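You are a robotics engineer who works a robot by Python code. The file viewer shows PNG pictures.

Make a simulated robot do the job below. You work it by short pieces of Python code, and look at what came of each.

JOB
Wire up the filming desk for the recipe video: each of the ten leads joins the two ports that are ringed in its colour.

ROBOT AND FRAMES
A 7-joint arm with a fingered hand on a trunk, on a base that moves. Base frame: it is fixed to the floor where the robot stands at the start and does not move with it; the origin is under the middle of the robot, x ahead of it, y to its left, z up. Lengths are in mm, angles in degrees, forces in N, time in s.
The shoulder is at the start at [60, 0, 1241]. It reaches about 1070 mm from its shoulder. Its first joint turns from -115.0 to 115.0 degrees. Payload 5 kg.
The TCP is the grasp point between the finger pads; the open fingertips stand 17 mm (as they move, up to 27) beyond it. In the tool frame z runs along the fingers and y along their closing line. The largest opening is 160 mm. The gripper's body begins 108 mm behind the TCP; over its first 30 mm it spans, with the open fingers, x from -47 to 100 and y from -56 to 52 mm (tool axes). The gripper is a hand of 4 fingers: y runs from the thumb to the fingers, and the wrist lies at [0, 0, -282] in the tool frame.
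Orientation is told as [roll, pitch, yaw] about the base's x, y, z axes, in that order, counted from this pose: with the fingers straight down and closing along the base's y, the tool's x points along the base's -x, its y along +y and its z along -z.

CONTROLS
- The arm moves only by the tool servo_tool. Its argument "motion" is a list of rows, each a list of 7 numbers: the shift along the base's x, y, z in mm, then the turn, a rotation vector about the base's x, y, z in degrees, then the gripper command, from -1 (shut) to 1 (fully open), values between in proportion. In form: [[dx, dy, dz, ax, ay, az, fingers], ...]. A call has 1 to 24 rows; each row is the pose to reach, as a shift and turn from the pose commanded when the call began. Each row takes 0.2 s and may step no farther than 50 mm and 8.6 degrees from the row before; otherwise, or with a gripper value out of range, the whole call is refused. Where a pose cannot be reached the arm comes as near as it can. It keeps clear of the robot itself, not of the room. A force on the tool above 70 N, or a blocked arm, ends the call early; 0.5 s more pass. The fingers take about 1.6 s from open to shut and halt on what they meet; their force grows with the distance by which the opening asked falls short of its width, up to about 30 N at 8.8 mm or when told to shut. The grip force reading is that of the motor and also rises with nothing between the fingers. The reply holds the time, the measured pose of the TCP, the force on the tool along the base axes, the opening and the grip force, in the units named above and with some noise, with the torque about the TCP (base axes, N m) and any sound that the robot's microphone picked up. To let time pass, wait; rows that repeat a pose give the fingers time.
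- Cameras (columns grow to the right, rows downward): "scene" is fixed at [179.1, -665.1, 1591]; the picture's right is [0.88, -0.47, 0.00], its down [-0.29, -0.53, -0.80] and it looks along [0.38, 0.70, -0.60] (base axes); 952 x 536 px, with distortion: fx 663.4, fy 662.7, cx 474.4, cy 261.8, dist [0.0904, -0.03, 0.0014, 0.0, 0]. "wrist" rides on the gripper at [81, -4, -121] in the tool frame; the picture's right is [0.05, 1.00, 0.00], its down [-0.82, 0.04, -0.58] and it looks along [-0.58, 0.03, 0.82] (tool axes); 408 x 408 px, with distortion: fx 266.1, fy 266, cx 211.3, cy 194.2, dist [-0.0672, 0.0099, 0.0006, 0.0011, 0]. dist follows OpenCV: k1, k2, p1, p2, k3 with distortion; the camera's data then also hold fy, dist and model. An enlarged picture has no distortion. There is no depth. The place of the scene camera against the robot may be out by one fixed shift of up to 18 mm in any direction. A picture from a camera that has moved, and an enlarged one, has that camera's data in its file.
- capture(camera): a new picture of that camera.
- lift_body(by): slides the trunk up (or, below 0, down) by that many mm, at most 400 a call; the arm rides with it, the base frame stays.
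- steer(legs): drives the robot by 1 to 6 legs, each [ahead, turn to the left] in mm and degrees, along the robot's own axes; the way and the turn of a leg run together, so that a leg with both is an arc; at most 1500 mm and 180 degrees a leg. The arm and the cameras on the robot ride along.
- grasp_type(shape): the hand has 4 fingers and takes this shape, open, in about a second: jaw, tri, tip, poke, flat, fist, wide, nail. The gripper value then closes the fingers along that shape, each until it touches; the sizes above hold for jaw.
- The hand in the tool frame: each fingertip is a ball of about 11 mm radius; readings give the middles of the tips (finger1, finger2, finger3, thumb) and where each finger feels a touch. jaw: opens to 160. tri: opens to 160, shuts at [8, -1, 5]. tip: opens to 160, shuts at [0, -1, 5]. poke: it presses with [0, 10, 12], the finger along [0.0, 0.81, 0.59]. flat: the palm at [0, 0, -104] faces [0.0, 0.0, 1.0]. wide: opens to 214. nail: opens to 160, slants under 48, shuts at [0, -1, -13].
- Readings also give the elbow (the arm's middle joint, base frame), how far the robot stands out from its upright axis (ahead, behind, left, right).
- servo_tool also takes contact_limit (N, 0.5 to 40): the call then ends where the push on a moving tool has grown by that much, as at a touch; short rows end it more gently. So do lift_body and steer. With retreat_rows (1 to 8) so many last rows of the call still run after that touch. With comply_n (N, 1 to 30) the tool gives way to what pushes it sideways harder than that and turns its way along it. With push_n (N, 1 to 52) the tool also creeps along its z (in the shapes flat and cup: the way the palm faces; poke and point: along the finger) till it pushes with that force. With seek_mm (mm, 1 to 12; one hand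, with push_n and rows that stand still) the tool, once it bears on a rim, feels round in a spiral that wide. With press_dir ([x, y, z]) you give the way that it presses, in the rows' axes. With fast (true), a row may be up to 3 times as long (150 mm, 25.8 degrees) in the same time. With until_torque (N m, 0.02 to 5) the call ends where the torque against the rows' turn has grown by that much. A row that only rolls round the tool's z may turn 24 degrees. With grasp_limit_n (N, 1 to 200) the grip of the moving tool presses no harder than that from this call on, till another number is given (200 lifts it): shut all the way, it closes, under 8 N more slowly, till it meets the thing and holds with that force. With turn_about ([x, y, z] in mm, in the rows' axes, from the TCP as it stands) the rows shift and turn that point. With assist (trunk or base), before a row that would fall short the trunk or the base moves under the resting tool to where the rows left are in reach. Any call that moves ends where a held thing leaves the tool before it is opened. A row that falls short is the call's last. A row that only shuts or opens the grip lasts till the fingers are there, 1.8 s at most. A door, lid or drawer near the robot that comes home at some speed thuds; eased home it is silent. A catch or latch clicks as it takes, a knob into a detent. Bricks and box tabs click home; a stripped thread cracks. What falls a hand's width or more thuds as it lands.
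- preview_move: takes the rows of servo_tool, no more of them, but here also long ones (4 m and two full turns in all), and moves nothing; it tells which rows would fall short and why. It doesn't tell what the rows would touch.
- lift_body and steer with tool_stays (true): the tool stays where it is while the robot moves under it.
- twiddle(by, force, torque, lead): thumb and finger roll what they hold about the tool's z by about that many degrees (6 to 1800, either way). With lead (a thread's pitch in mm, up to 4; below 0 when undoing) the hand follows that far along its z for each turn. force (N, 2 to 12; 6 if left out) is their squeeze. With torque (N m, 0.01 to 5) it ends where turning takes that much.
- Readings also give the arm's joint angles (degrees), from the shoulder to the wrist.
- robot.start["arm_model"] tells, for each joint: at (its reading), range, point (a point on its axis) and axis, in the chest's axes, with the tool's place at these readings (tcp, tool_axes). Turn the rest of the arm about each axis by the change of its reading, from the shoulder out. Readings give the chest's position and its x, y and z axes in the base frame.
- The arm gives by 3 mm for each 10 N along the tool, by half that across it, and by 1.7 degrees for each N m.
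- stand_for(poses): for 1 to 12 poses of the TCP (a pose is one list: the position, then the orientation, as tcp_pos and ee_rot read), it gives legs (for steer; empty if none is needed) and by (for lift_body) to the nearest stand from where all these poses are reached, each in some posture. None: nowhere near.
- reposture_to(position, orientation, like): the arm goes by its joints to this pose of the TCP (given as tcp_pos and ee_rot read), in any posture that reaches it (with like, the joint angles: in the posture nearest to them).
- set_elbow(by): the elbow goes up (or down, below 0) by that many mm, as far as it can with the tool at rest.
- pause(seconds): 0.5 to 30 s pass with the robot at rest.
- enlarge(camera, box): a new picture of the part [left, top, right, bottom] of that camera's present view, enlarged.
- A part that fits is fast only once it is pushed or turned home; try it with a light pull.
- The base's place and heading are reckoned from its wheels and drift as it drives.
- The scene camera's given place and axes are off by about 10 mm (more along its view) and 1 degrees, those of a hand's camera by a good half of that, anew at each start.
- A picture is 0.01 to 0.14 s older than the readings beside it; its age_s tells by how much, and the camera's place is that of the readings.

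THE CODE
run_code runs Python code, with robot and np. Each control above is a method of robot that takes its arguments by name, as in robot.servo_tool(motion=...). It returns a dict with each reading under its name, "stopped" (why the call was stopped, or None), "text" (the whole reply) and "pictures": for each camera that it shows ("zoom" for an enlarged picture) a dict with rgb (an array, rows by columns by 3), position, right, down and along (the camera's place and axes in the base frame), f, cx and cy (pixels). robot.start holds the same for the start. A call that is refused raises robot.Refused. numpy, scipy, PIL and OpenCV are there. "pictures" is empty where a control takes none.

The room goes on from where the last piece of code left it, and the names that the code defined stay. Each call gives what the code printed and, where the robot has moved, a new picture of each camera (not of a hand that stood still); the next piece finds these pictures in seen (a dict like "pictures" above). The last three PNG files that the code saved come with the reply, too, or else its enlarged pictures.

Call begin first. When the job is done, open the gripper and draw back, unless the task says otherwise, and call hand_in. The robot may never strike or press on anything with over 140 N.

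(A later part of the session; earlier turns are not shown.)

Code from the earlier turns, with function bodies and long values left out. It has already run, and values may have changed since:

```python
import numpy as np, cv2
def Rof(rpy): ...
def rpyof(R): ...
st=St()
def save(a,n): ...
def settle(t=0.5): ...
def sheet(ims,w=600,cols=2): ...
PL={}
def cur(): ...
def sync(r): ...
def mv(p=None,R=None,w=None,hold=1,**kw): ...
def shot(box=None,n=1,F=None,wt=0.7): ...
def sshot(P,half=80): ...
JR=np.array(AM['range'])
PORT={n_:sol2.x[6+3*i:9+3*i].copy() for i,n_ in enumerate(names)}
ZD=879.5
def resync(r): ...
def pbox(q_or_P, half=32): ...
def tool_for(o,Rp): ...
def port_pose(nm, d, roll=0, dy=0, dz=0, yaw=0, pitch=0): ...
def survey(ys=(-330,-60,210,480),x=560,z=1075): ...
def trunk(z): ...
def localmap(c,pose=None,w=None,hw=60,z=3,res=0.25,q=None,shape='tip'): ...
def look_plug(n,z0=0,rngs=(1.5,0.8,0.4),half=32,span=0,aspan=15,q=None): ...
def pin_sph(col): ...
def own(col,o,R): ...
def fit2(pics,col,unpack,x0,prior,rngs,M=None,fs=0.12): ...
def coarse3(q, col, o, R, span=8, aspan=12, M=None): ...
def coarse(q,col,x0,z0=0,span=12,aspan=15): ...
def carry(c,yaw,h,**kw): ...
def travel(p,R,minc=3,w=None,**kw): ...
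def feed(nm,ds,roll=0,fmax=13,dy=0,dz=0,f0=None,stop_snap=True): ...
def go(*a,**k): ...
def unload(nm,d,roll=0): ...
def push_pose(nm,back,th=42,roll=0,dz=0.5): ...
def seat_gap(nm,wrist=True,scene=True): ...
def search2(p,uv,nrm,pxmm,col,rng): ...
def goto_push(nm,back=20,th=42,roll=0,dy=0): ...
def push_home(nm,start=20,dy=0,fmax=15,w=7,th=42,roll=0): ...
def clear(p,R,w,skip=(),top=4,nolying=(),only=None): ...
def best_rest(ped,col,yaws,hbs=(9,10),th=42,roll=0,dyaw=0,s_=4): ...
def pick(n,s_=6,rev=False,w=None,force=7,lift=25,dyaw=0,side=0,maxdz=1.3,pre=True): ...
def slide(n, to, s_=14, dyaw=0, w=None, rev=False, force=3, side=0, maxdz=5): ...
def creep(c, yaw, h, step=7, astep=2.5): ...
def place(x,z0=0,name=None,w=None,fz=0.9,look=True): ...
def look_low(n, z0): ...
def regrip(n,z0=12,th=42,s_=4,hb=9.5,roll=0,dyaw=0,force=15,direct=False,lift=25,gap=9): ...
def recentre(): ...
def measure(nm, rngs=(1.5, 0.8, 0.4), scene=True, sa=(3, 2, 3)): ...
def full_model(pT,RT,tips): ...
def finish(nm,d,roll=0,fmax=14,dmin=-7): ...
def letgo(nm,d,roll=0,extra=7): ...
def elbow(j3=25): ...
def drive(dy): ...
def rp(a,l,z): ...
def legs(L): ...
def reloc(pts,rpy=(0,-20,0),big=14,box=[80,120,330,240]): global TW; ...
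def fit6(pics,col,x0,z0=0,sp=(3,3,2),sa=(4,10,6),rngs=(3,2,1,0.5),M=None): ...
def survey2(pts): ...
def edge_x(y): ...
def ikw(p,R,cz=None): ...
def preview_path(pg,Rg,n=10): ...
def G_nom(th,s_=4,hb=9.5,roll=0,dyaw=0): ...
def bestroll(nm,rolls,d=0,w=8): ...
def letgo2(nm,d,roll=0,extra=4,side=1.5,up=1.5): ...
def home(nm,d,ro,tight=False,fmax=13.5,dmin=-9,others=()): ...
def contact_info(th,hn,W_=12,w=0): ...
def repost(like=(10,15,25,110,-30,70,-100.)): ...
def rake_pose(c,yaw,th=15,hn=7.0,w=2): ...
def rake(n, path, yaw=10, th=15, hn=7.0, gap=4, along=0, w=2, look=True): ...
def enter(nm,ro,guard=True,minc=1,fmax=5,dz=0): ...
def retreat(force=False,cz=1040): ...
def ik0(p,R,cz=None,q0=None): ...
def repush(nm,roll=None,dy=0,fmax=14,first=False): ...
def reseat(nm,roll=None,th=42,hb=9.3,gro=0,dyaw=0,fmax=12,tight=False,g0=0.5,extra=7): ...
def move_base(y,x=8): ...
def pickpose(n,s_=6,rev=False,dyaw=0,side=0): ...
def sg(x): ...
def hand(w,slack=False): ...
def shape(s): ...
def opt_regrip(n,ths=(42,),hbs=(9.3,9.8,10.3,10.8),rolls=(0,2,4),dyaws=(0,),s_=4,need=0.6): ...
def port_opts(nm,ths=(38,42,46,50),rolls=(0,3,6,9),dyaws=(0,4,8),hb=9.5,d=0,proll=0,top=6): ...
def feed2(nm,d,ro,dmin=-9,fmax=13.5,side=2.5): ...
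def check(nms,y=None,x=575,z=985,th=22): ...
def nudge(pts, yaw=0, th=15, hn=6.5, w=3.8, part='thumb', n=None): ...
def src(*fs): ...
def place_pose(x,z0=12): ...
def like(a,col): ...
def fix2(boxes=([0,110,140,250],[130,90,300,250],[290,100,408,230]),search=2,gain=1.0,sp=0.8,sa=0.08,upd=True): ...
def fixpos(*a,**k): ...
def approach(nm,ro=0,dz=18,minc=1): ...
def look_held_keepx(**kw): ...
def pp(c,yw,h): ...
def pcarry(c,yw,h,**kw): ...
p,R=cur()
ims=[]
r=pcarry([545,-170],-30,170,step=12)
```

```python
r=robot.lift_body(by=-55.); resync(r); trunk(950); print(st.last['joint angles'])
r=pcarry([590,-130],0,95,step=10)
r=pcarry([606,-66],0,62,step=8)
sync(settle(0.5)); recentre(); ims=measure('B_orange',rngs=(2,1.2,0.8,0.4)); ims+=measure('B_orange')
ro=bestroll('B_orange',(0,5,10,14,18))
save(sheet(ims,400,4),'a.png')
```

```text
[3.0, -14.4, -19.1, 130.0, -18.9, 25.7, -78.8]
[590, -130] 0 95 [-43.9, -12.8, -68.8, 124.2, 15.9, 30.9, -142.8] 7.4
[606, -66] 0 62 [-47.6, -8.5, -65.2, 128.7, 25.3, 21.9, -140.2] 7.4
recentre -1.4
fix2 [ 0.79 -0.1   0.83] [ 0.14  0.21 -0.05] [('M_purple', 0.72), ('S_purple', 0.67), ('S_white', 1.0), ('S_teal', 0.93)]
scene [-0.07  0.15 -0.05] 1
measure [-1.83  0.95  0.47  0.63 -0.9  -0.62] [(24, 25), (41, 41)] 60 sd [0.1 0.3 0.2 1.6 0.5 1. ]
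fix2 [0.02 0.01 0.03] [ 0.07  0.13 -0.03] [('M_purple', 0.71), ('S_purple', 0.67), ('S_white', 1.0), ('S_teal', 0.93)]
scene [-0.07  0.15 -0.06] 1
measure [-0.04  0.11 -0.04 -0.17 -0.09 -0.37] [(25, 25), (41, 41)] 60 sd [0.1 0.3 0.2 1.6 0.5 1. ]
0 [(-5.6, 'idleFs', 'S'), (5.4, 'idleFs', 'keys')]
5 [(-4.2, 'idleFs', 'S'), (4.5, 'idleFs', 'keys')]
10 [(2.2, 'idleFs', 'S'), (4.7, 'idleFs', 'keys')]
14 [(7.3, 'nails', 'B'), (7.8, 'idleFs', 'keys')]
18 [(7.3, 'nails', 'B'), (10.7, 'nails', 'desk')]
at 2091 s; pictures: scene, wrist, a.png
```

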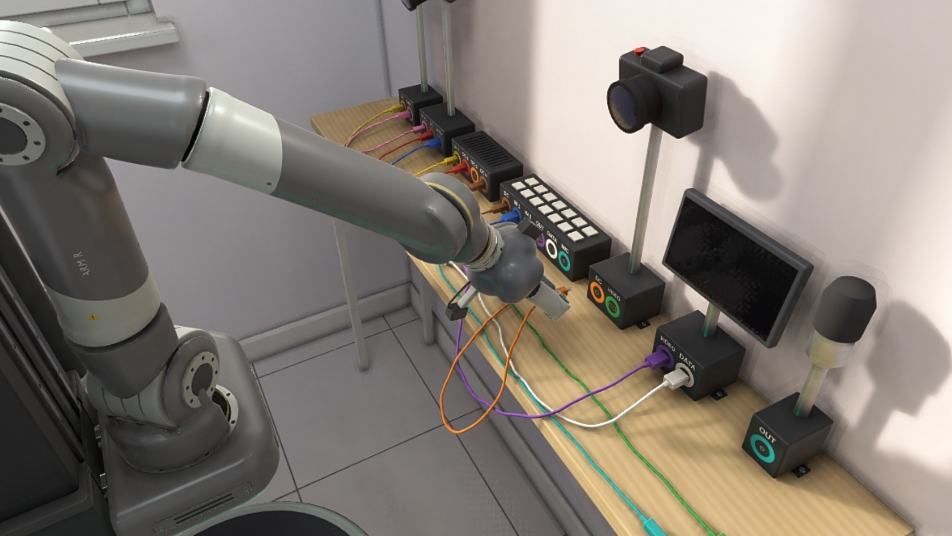

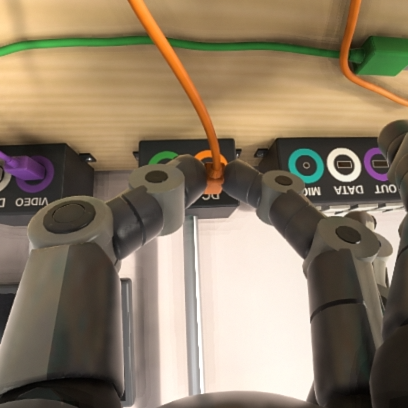

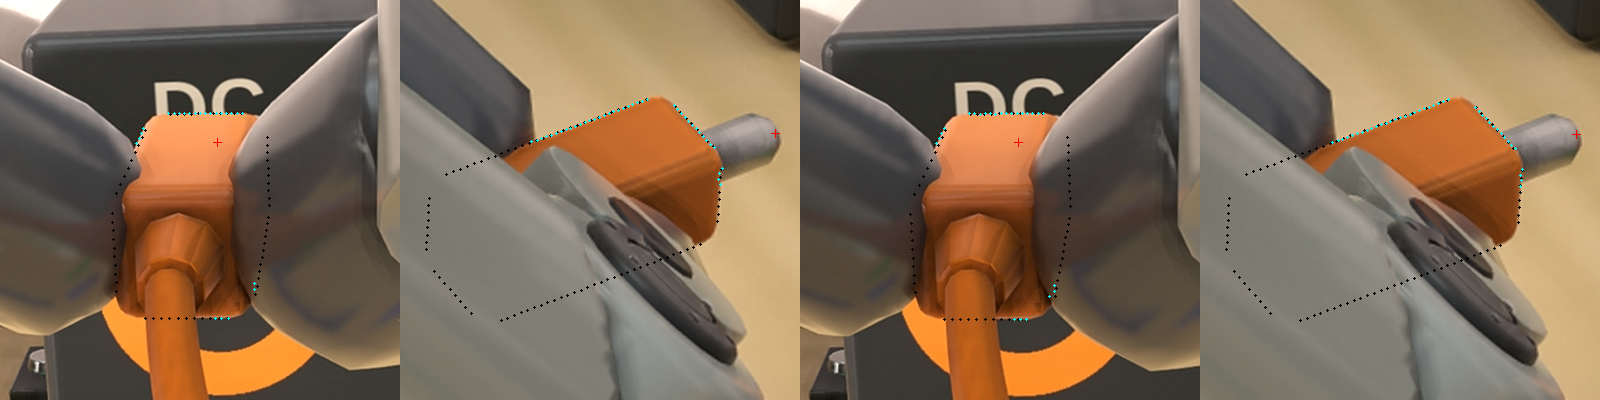

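```python
ro=16
for d in (14,6,0,-3): print(d,clear(*tool_for(*port_pose('B_orange',d,ro)),8,top=3))
st.slack=False; print('open',clear(*tool_for(*port_pose('B_orange',0,ro)),19,top=3)); st.slack=True
r=travel(*tool_for(*port_pose('B_orange',30,ro,dz=22)),guard=False); ims=measure('B_orange')
ims+=approach('B_orange',ro)
save(sheet(ims+[sshot(PORT['B_orange'],15)['rgb']],380,5),'a.png')
```

```text
14 [(11.2, 'nails', 'desk'), (16.2, 'thumb', 'desk'), (17.6, 'idleFs', 'S')]
6 [(11.2, 'nails', 'desk'), (12.9, 'idleFs', 'S'), (13.3, 'nails', 'B')]
0 [(7.3, 'nails', 'B'), (9.6, 'idleFs', 'keys'), (10.9, 'idleFs', 'S')]
-3 [(4.3, 'nails', 'B'), (7.5, 'idleFs', 'keys'), (8.3, 'thumb', 'B')]
open [(7.0, 'nails', 'B'), (9.2, 'nails', 'desk'), (11.0, 'thumb', 'B')]
fix2 [-0.54 -0.72 -0.45] [ 0.03  0.05 -0.3 ] [('S_green', 0.33), ('S_purple', 0.75), ('S_white', 1.0), ('S_teal', 0.92)]
scene [ 0.09  0.58 -0.09] 2
measure [ 0.5   0.24 -0.11  0.61  0.13 -0.07] [(26, 26), (39, 48)] 64 sd [0.1 0.3 0.2 1.3 0.6 0.7]
fix2 [-0.68  0.32 -0.09] [-0.02 -0.02  0.12] [('S_purple', 0.49), ('S_white', 1.0), ('S_teal', 1.0)]
fix2 [ 0.21  0.7  -0.02] [-0.02 -0.04  0.14] [('B_orange', 0.38), ('S_white', 0.96), ('S_teal', 1.0)]
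fix2 [-0.15 -0.31  0.34] [-0.07 -0.01  0.08] [('B_orange', 0.36), ('S_white', 0.93), ('S_teal', 1.0)]
scene [-0.02  0.39 -0.01] 2
measure [-0.27 -0.1   0.12  0.31  0.21  0.27] [(26, 26), (35, 43)] 59 sd [0.1 0.3 0.2 1.4 0.5 0.8]
fix2 [ 0.49 -0.46  0.07] [ 0.21  0.01 -0.02] [('B_orange', 0.35), ('S_white', 0.84), ('S_teal', 1.0)]
[-102.0, -18.1, -121.2, 120.0, 37.2, 28.1, -153.2] [0.44, 0.3, -0.37]
at 2096 s; pictures: scene, wrist, a.png
```

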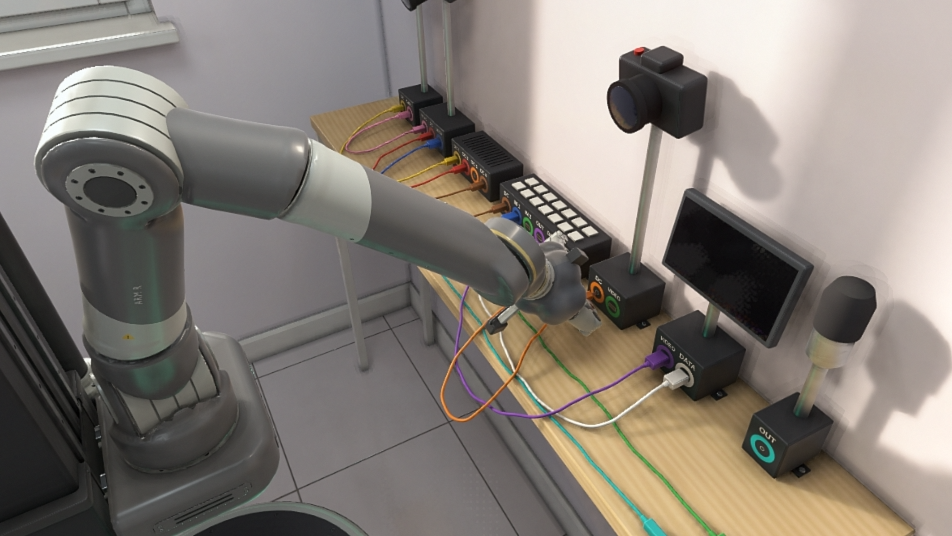

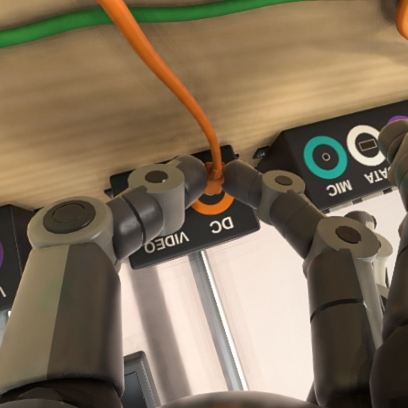

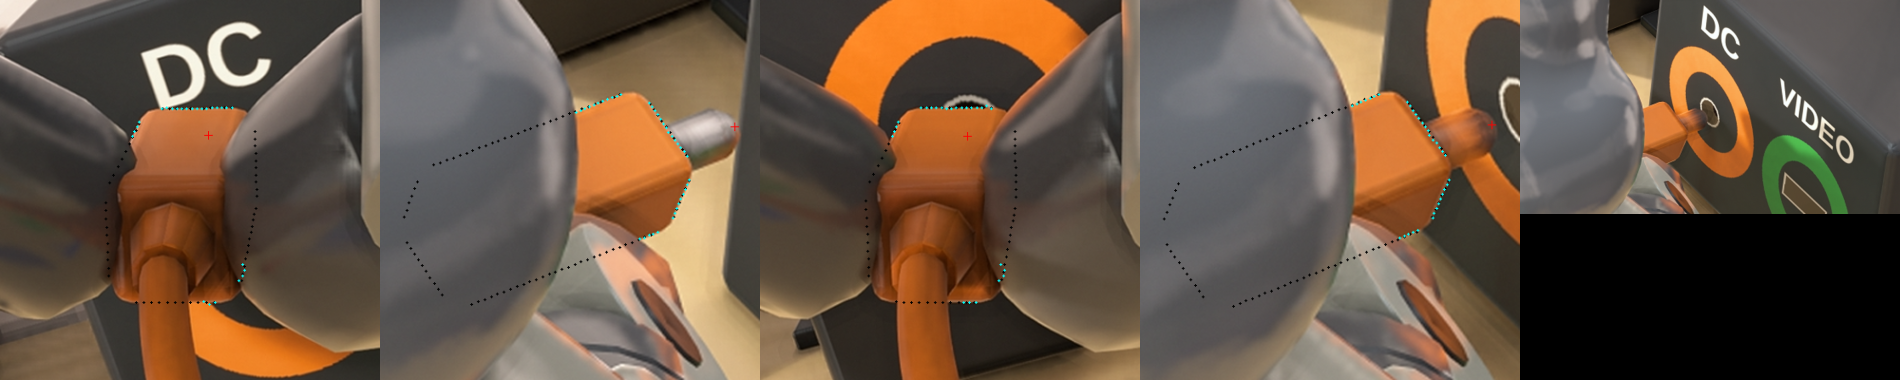

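```python
r=mv(*tool_for(*port_pose('B_orange',30,ro,dz=10)),step=6); print(r['joint angles'])
r=travel(*tool_for(*port_pose('B_orange',85,ro,dz=45)),guard=False); print(r['joint angles'],r['elbow'] if 'elbow' in r else [k for k in r if 'elb' in k])
p,R=cur(); r=robot.set_elbow(by=100.); resync(r); print(r['joint angles'],r['stopped']); r=mv(p,R)
print(ik0(*tool_for(*port_pose('B_orange',5,ro)),None,[10,5,0,125,30,20,-140]))
save(sshot(np.array([560,0,ZD]),160)['rgb'],'a.png')
```

```text
[-94.6, -15.0, -115.5, 122.5, 39.1, 30.4, -155.8]
[-98.6, 3.9, -130.8, 127.7, 49.7, 51.2, -173.0] [94.1, 36.2, 1355.1]
[-98.5, 3.9, -130.7, 127.6, 49.7, 51.2, -172.9] None
([38, 11, 14, 118, 53, 38, -168], np.float64(0.04))
at 2100 s; pictures: scene, wrist, a.png
```

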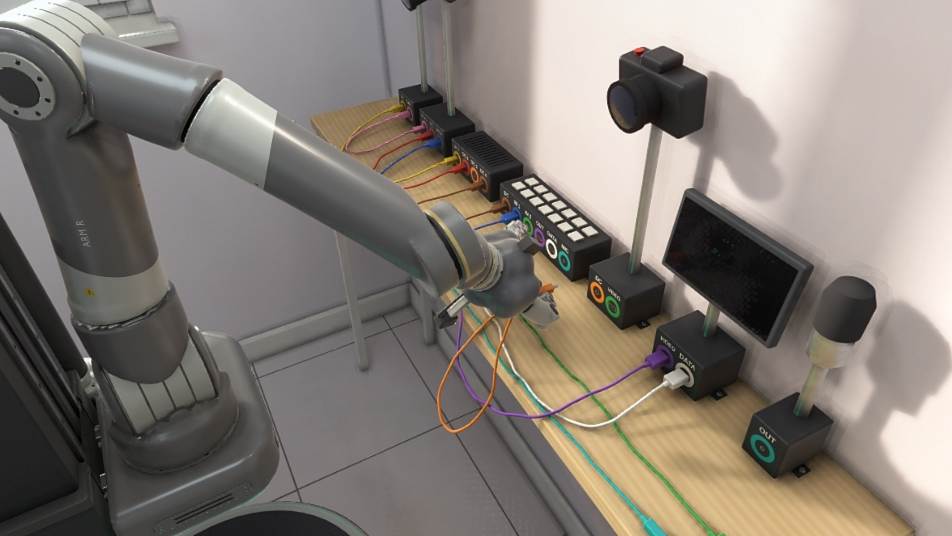

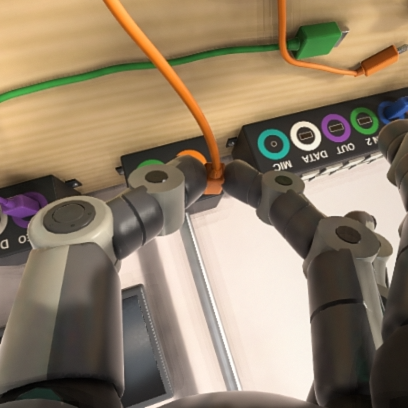

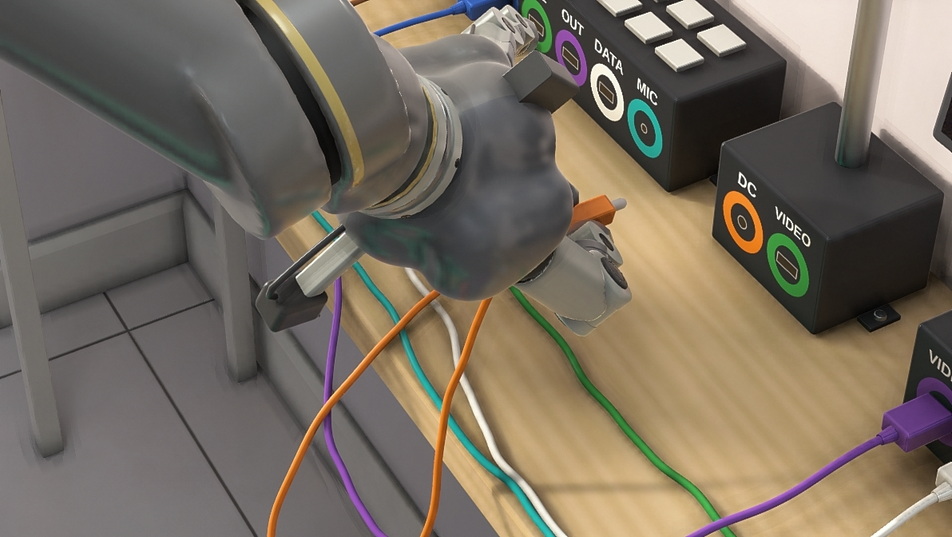

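```python
print(JR)
r=travel(*tool_for(*port_pose('B_orange',95,6,dz=70)),guard=False); print(r['joint angles'])
repost(like=(20,-6,-5,127,40,45,-160.)); sync(settle(0.5)); print(st.last['grip_width'],st.last['finger_force'])
r=travel(*tool_for(*port_pose('B_orange',50,10,dz=35)),guard=False); print(r['joint angles'])
r=travel(*tool_for(*port_pose('B_orange',30,15,dz=22)),guard=False); print(r['joint angles'])
ims=measure('B_orange'); save(sheet(ims,400,4),'a.png')
```

```text
[[-112.  112.]
 [ -18.  155.]
 [-147.  147.]
 [   2.  147.]
 [-164.  164.]
 [-164.  164.]
 [-172.  172.]]
[-98.2, 14.4, -130.7, 128.0, 46.9, 52.0, -171.4]
Traceback (most recent call last):
  File "code256", line 3, in <module>
    repost(like=(20,-6,-5,127,40,45,-160.)); sync(settle(0.5)); print(st.last['grip_width'],st.last['finger_force'])
    ~~~~~~^^^^^^^^^^^^^^^^^^^^^^^^^^^^^^^^^
  File "code126", line 14, in repost
    r=robot.reposture_to(position=[float(a) for a in st.p],orientation=[float(a) for a in rpyof(st.R)],like=[float(a) for a in q_]); resync(r); print('reposture',r['stopped'],r['joint angles'])
Refused: it found no way there; nothing moved
at 2101 s; pictures: scene, wrist
```

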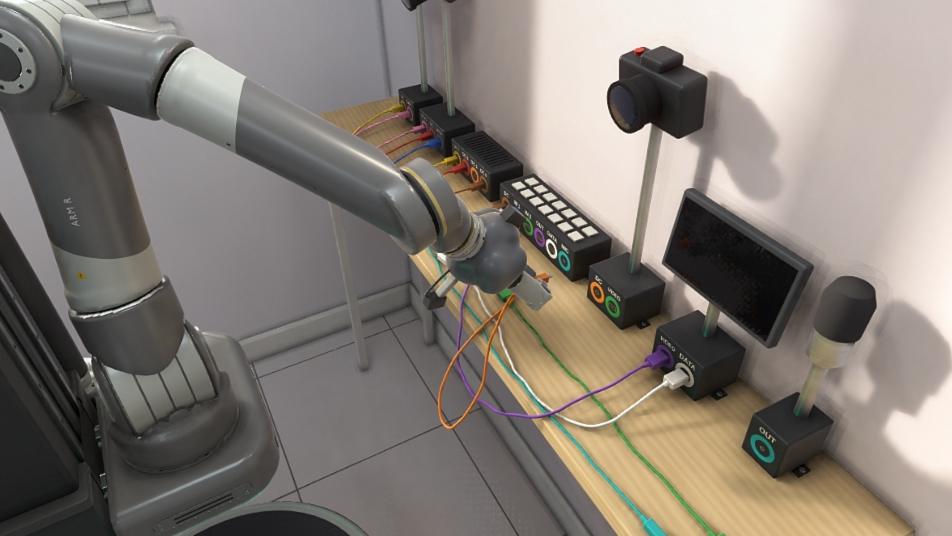

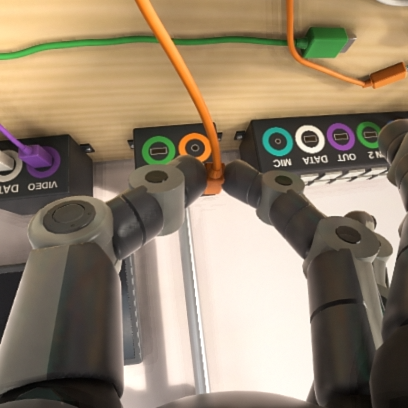

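```python
r=travel(*tool_for(*port_pose('B_orange',70,4,dz=60)),guard=False); print(r['joint angles'])
r=robot.lift_body(by=70.); resync(r)
def try_repost(likes):
    chest=np.array(st.last['chest position'])
    for lk in likes:
        q_,e_=ik0(*cur(),None,lk); 
        try:
            r=robot.reposture_to(position=[float(a) for a in st.p],orientation=[float(a) for a in rpyof(st.R)],like=[float(a) for a in q_]); resync(r); print('ok',q_,r['stopped'],r['joint angles']); return r
        except robot.Refused as e: print(q_,e_,e)
r=try_repost([(20,-4,-5,127,40,40,-160),(0,-4,-25,127,40,40,-160),(-20,-4,-45,127,40,40,-160)])
print(st.last['grip_width'],st.last['finger_force'])
save(sshot(np.array([560,0,ZD]),160)['rgb'],'a.png')
```

```text
[-91.9, 11.4, -120.7, 126.0, 47.6, 45.8, -168.3]
[18, -5, -4, 125, 34, 36, -153] 0.0 it found no way there; nothing moved
[-3, -6, -24, 125, 31, 34, -150] 0.0 it found no way there; nothing moved
[-24, -7, -44, 125, 25, 32, -144] 0.0 it found no way there; nothing moved
7.4 14.3
at 2104 s; pictures: scene, wrist, a.png
```

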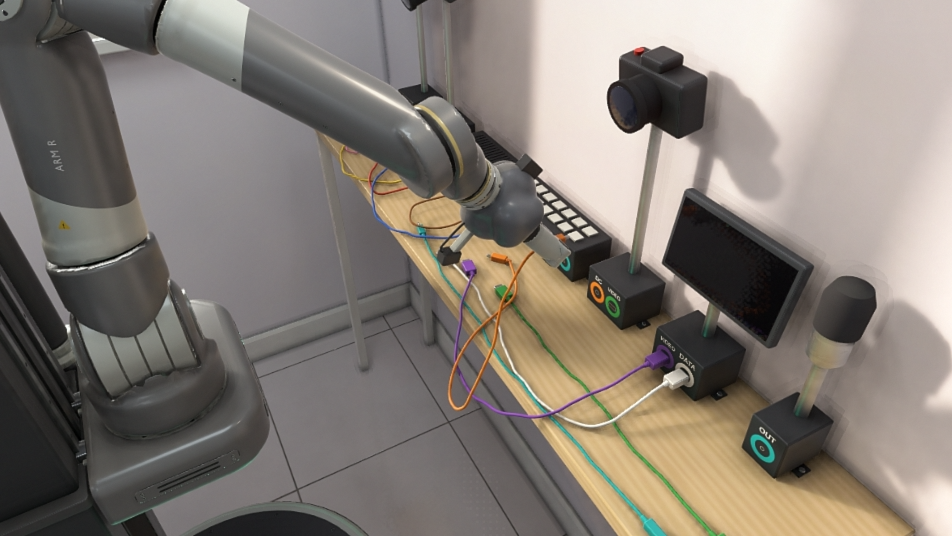

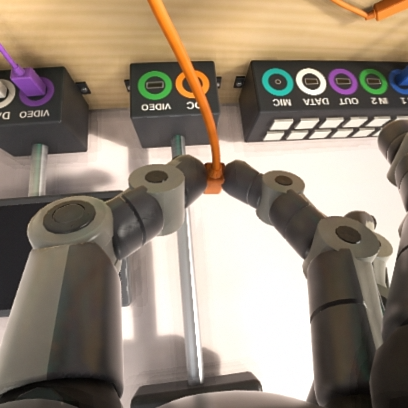

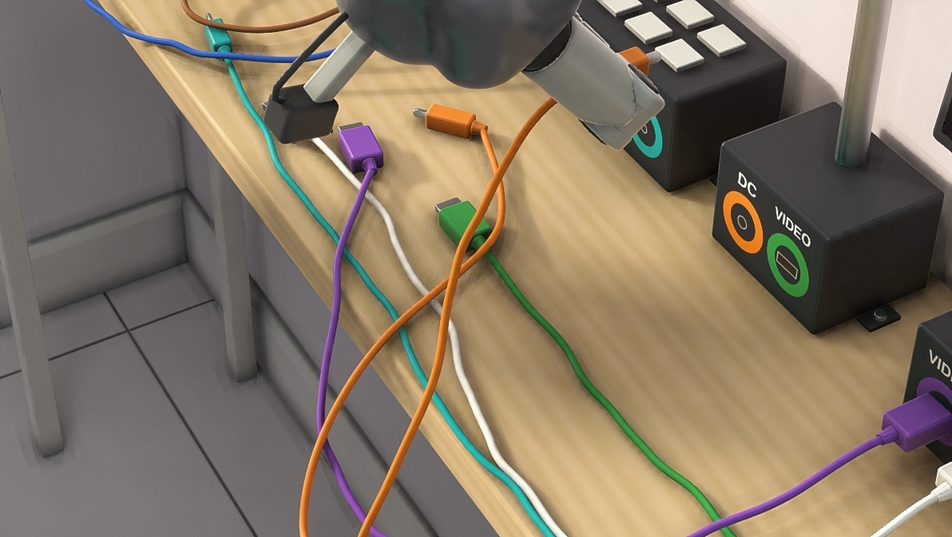

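```python
p,R=cur(); r=robot.set_elbow(by=-30.); resync(r); print(r['joint angles'],r['stopped'],r['elbow']); r=mv(p,R)
r=pcarry([625,-66],0,130,step=8)
p,R=cur(); r=robot.set_elbow(by=60.); resync(r); print(r['joint angles'],r['stopped'],r['elbow'],r['chest position']); r=mv(p,R)
save(sshot(np.array([560,0,ZD]),160)['rgb'],'a.png')
```

```text
[-91.4, 11.8, -120.6, 125.9, 47.7, 46.5, -168.6] None [96.8, 93.3, 1413.6]
[625, -66] 0 130 [-87.0, 0.8, -107.4, 125.5, 41.1, 27.8, -156.6] 7.4
[-87.0, 0.8, -107.4, 125.5, 41.1, 27.9, -156.7] None [102.8, 27.0, 1421.2] [6.8, 31.3, 1035.3]
at 2108 s; pictures: scene, wrist, a.png
```

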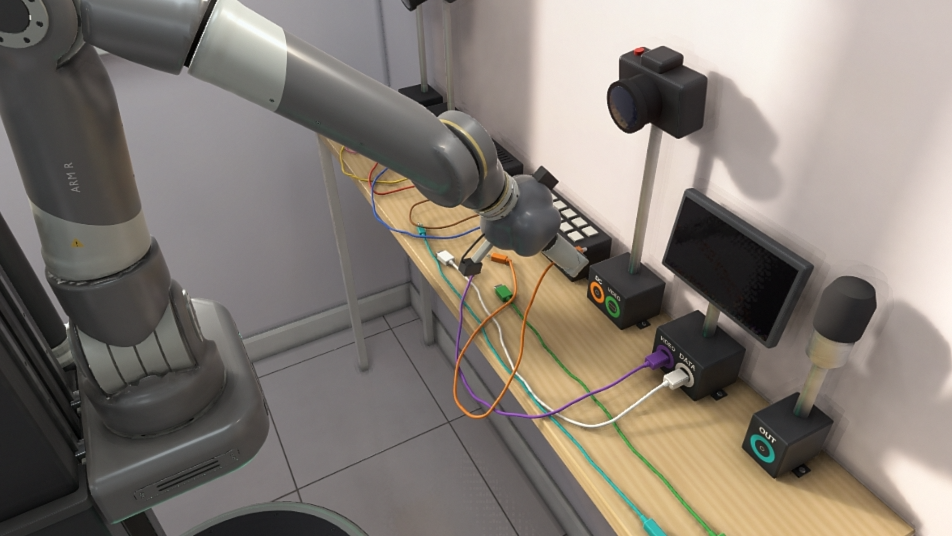

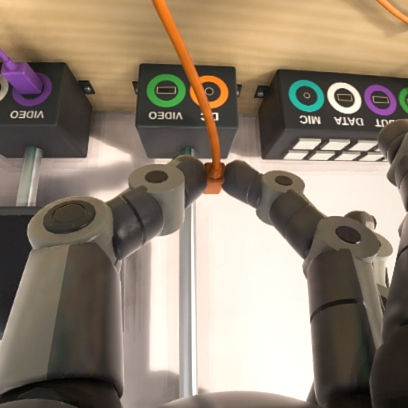

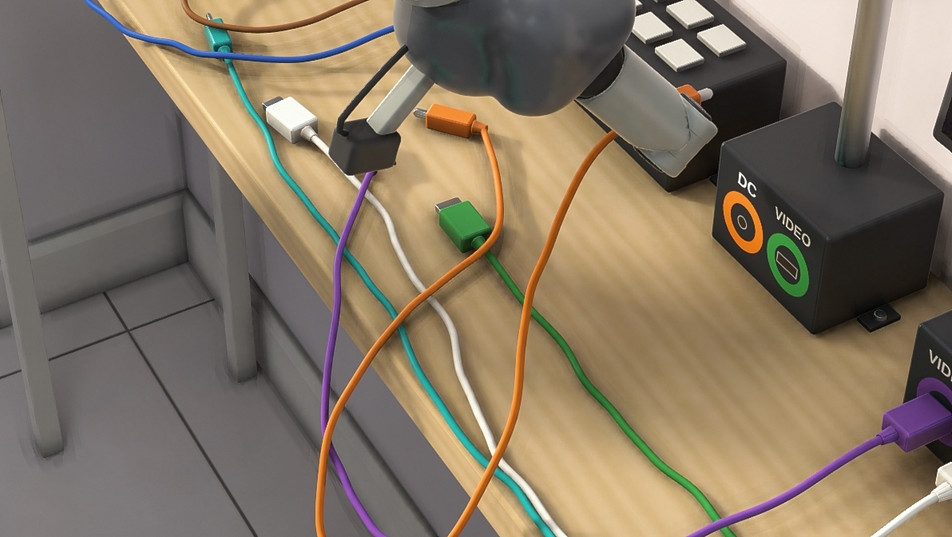

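```python
r=try_repost([(10,0.5,-10,125.5,41,28,-157)])
if r is None:
    r=pcarry([600,-60],-35,135,step=8); r=pcarry([575,-40],-65,140,step=8)
    p,R=cur(); r=robot.set_elbow(by=60.); resync(r); print(r['joint angles'],r['stopped'],r['elbow'],r['chest position']); r=mv(p,R)
save(sshot(np.array([560,0,ZD]),160)['rgb'],'a.png')
```

```text
ok [10, 0, -9, 125, 38, 27, -154] None [-49.8, -0.2, -69.8, 125.2, 39.2, 27.1, -154.7]
at 2113 s; pictures: scene, wrist, a.png
```

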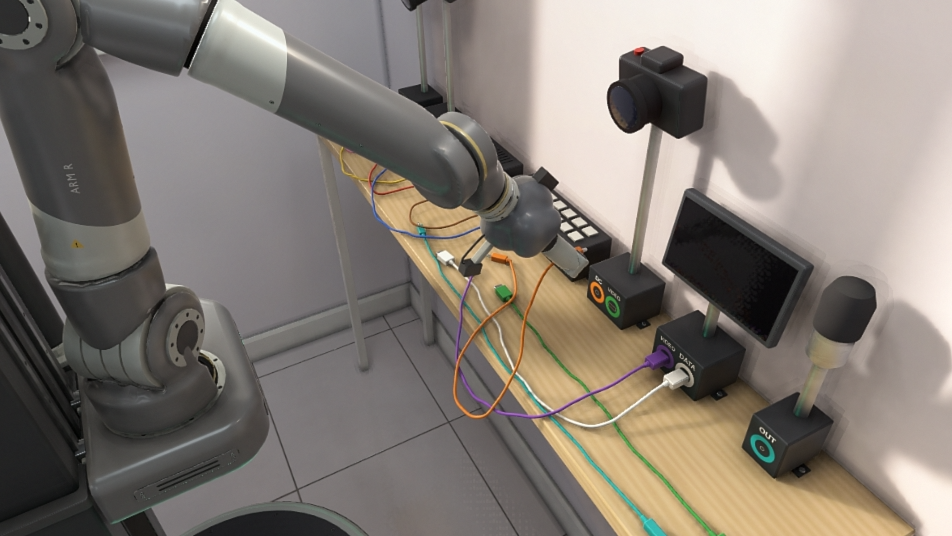

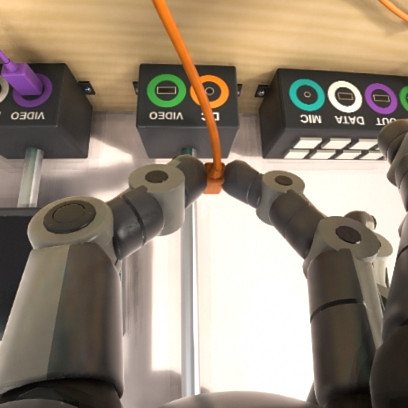

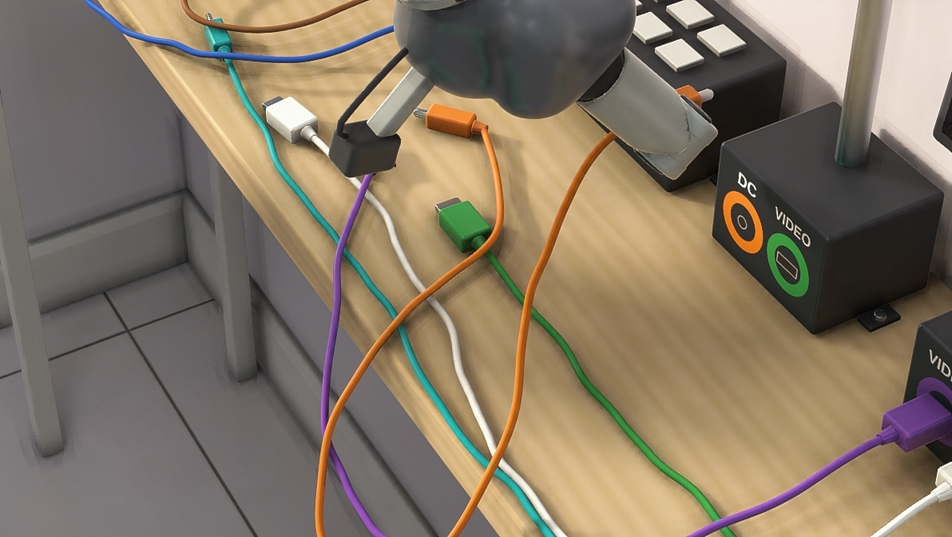

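```python
r=try_repost([(15,0.5,-5,125.5,41,28,-157)])
sync(settle(0.5)); r=robot.lift_body(by=-62.); resync(r); sync(settle(0.5)); print(r['chest position'],r['joint angles'])
ro=15
r=travel(*tool_for(*port_pose('B_orange',30,ro,dz=22)),guard=False); print(r['joint angles'])
ims=measure('B_orange'); save(sheet(ims,400,4),'a.png')
print(preview_path(*tool_for(*port_pose('B_orange',-6,ro))))
```

```text
ok [15, 0, -5, 125, 39, 27, -155] None [-49.8, 0.1, -70.0, 125.1, 39.6, 27.4, -155.1]
[6.9, 29.7, 973.2] [-48.3, 0.1, -68.4, 125.1, 39.7, 27.3, -155.3]
[15.4, 6.8, -11.8, 122.3, 54.5, 43.1, -172.4]
fix2 [-0.22 -0.25 -0.84] [-0.22  0.08 -0.18] [('S_purple', 0.6), ('S_white', 1.0), ('S_teal', 1.0)]
scene [ 0.05  0.53 -0.05] 2
measure [ 0.35 -0.09 -0.15 -0.09  0.14  0.13] [(25, 25), (39, 50)] 61 sd [0.1 0.3 0.2 1.4 0.6 0.8]
every row is in reach
at 2121 s; pictures: scene, wrist, a.png
```

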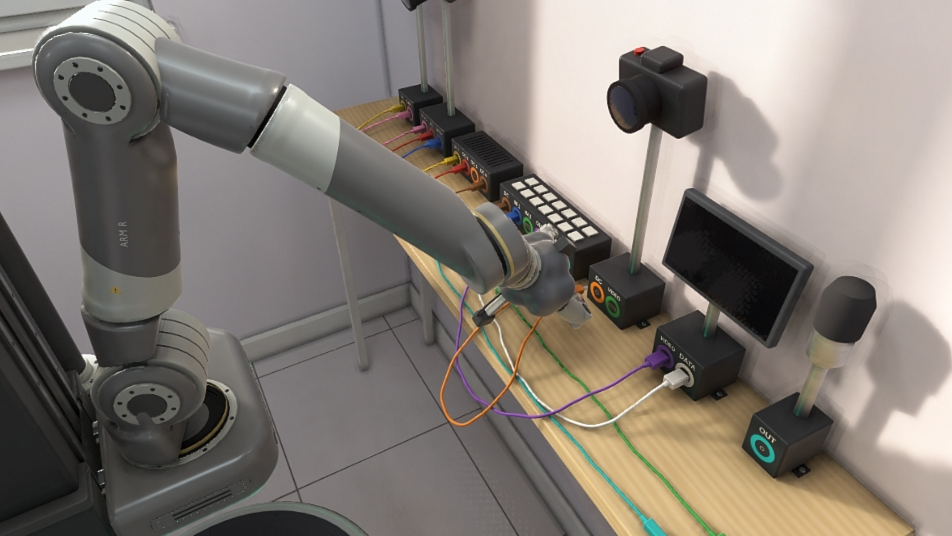

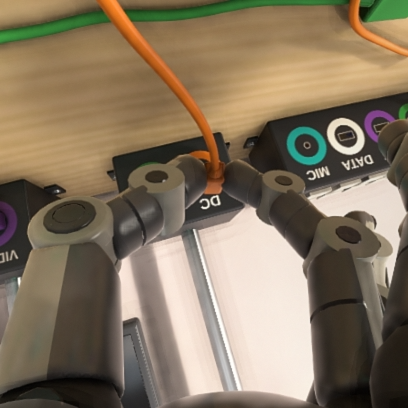

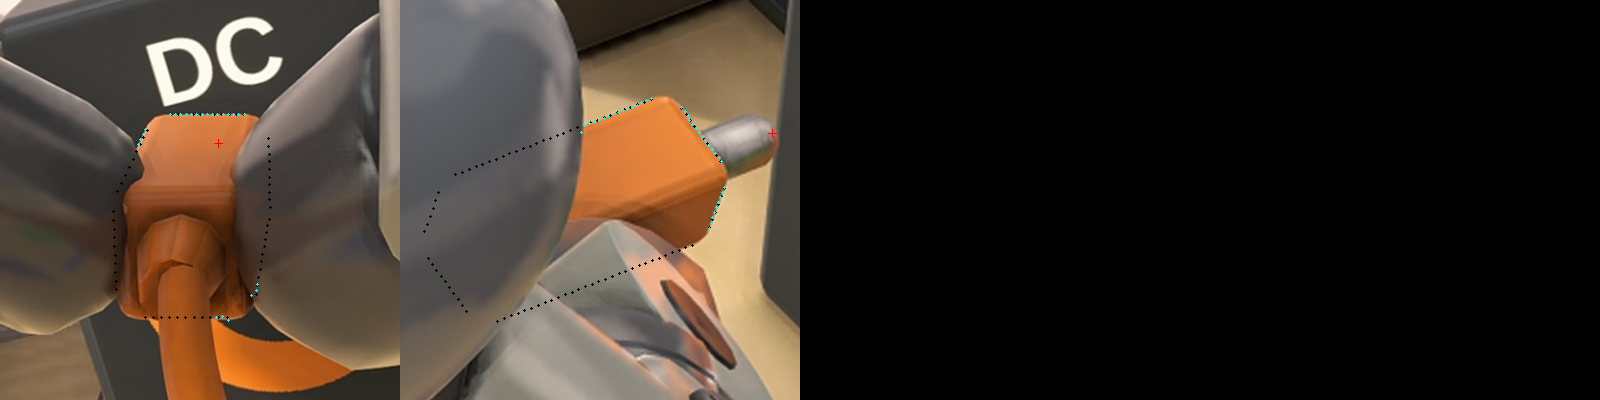

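```python
trunk(930); sync(settle(0.5)); print(st.last['joint angles'])
ims=approach('B_orange',ro)
d=feed('B_orange',[10,8.5,7,5.5,4],ro,fmax=5)
save(sheet(ims+[sshot(PORT['B_orange'],9)['rgb']],450,3),'a.png'); print(d,st.last['joint angles'])
```

```text
[12.4, 3.6, -14.5, 119.6, 46.1, 45.7, -164.3]
fix2 [-0.19 -0.72 -0.12] [-0.02  0.04 -0.02] [('S_purple', 0.36), ('S_white', 1.0), ('S_teal', 1.0)]
fix2 [ 0.43 -0.51  0.14] [-0.03  0.1   0.04] [('B_orange', 0.37), ('S_white', 0.91), ('S_teal', 1.0)]
fix2 [-0.14  0.64 -0.04] [-0.    0.09  0.04] [('B_orange', 0.39), ('S_white', 0.91), ('S_teal', 1.0)]
scene [-0.06  0.41 -0.03] 2
measure [-0.64  0.13  0.06  0.17 -0.15 -0.38] [(25, 25), (36, 46)] 57 sd [0.1 0.3 0.2 1.4 0.5 0.8]
fix2 [-0.69 -0.16 -0.08] [-0.01 -0.14 -0.04] [('B_orange', 0.35), ('S_white', 0.88), ('S_teal', 1.0)]
[12.7, 7.4, -13.7, 118.6, 51.4, 44.4, -168.7] [-0.15, 0.12, -0.1]
10 [-0.1 -0.1 -0.4] w 7.3 gf 14.2 idle False False [95.1, 5.4]
8.5 [-1.  -0.3 -0.2] w 7.3 gf 13.9 idle False False [95.1, 5.4]
7 [-2.3 -0.5 -0.2] w 7.3 gf 13.8 idle False False [95.1, 5.4]
5.5 [-4.4 -0.2 -0.2] w 7.3 gf 14.2 idle False False [95.1, 5.4]
4 [-5.1  0.6 -0.1] w 7.3 gf 13.7 idle False False [95.1, 5.4]
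4 [12.5, 8.4, -13.6, 117.3, 51.0, 44.6, -167.9]
at 2131 s; pictures: scene, wrist, a.png
```

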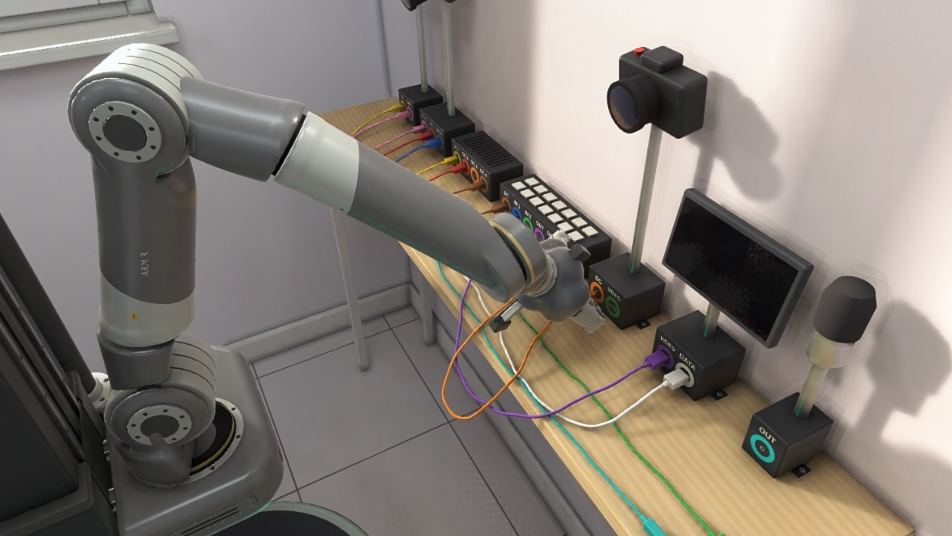

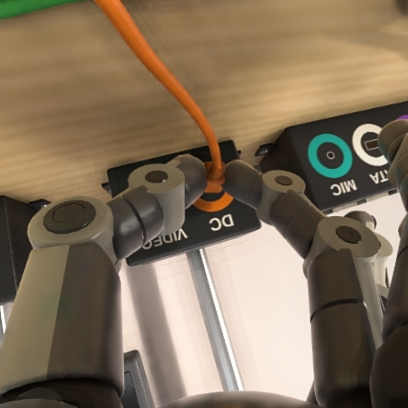

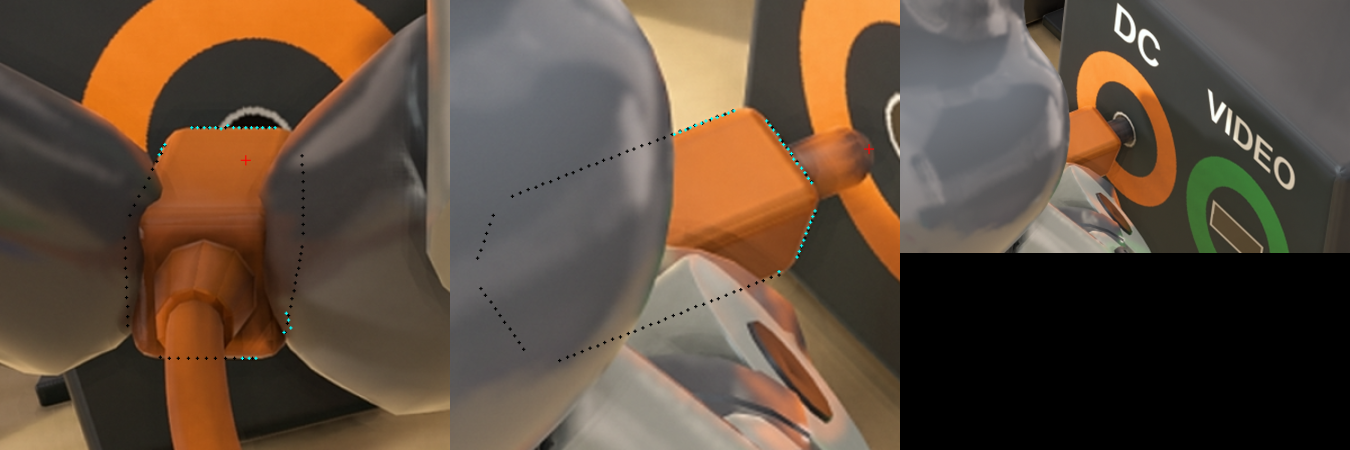

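```python
d=home('B_orange',4,ro); print(d,st.last['joint angles'])
```

```text
HEARD snap
finish 3:-7/-0/0 2:-7/0/0 1:-8/-0/0 0:-9/-1/0 -1:-8/-0/1 -2:-8/-0/1 -3:-8/-0/0 -4:-9/0/0 -5:-10/0/0 -6:-13/0/0 -7:-16/1/-0 w 7.7 13.8 snap
unloaded at -0.2 [-0.79, 0.36, 0.1]
open [-0.17, 0.04, -0.19] None
gap B_orange [-0.04  0.04  0.11 15.25 -0.49 -0.14] 175 184
None [12.8, 3.6, -14.1, 119.2, 45.9, 46.4, -164.5]
at 2150 s; pictures: scene, wrist, a.png
```

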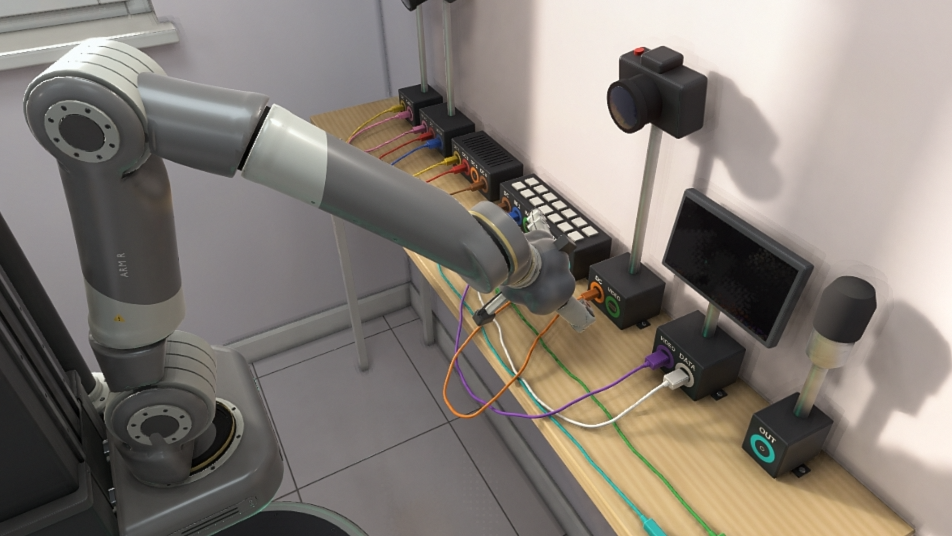

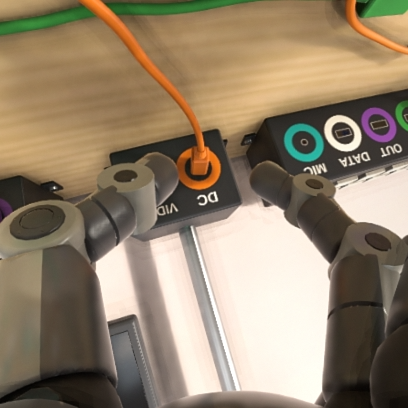

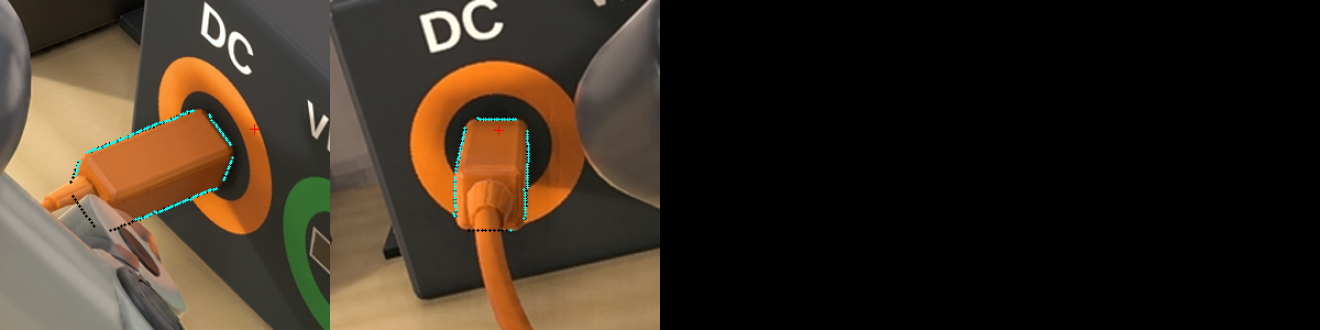

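```python
r=travel([600,-62,1000],Rof([0,-22,0]),w=40,guard=False); print(r['joint angles'])
trunk(1040); print(st.last['joint angles'])
r=travel([570,90,1000],Rof([0,-8,0]),w=120,guard=False); print(r['joint angles']); sync(settle(0.5)); fixpos()
PL['orange+']=np.array([597,112,135.]); PL['orange+'],info=look_plug('orange+',span=14,aspan=30)
ims=[info['im']]
for n in ('green+','purple+','white+'):
    PL[n],info=look_plug(n,span=8,aspan=20); ims.append(info['im'])
q=shot(pbox([570,90,ZD],110),n=2)
save(sheet([localmap([570,90],q=q,hw=100,res=0.28),sheet(ims,357,2)],714,2),'a.png')
```

```text
[4.6, 1.1, -9.2, 103.0, -11.5, 63.7, -121.9]
[5.9, 5.3, -8.7, 113.3, -3.5, 46.9, -121.3]
[-6.5, 8.4, -1.2, 106.8, -18.9, 66.7, -101.2]
fix2 [ 1.24 -0.39  1.11] [ 0.11  0.01 -0.01] [('S_blue', 0.45), ('S_green', 0.98), ('S_purple', 1.0), ('S_white', 1.0), ('S_teal', 1.0), ('S_brown', 0.69), ('S_blue', 0.38)]
look orange+ [605.03 114.07 126.46] d [ 8.03  2.07 -8.54] 48 112 0.9789790511131287
look green+ [566.74  29.43  89.41] d [ 0.04 -0.57  0.41] 107 118 0.9602066278457642
look purple+ [547.97 116.57  80.32] d [-0.58 -0.84 -0.22] 139 146 0.9893016815185547
look white+ [525.24 160.06  99.62] d [2.11 1.83 1.59] 150 153 0.9802282452583313
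at 2156 s; pictures: scene, wrist, a.png
```

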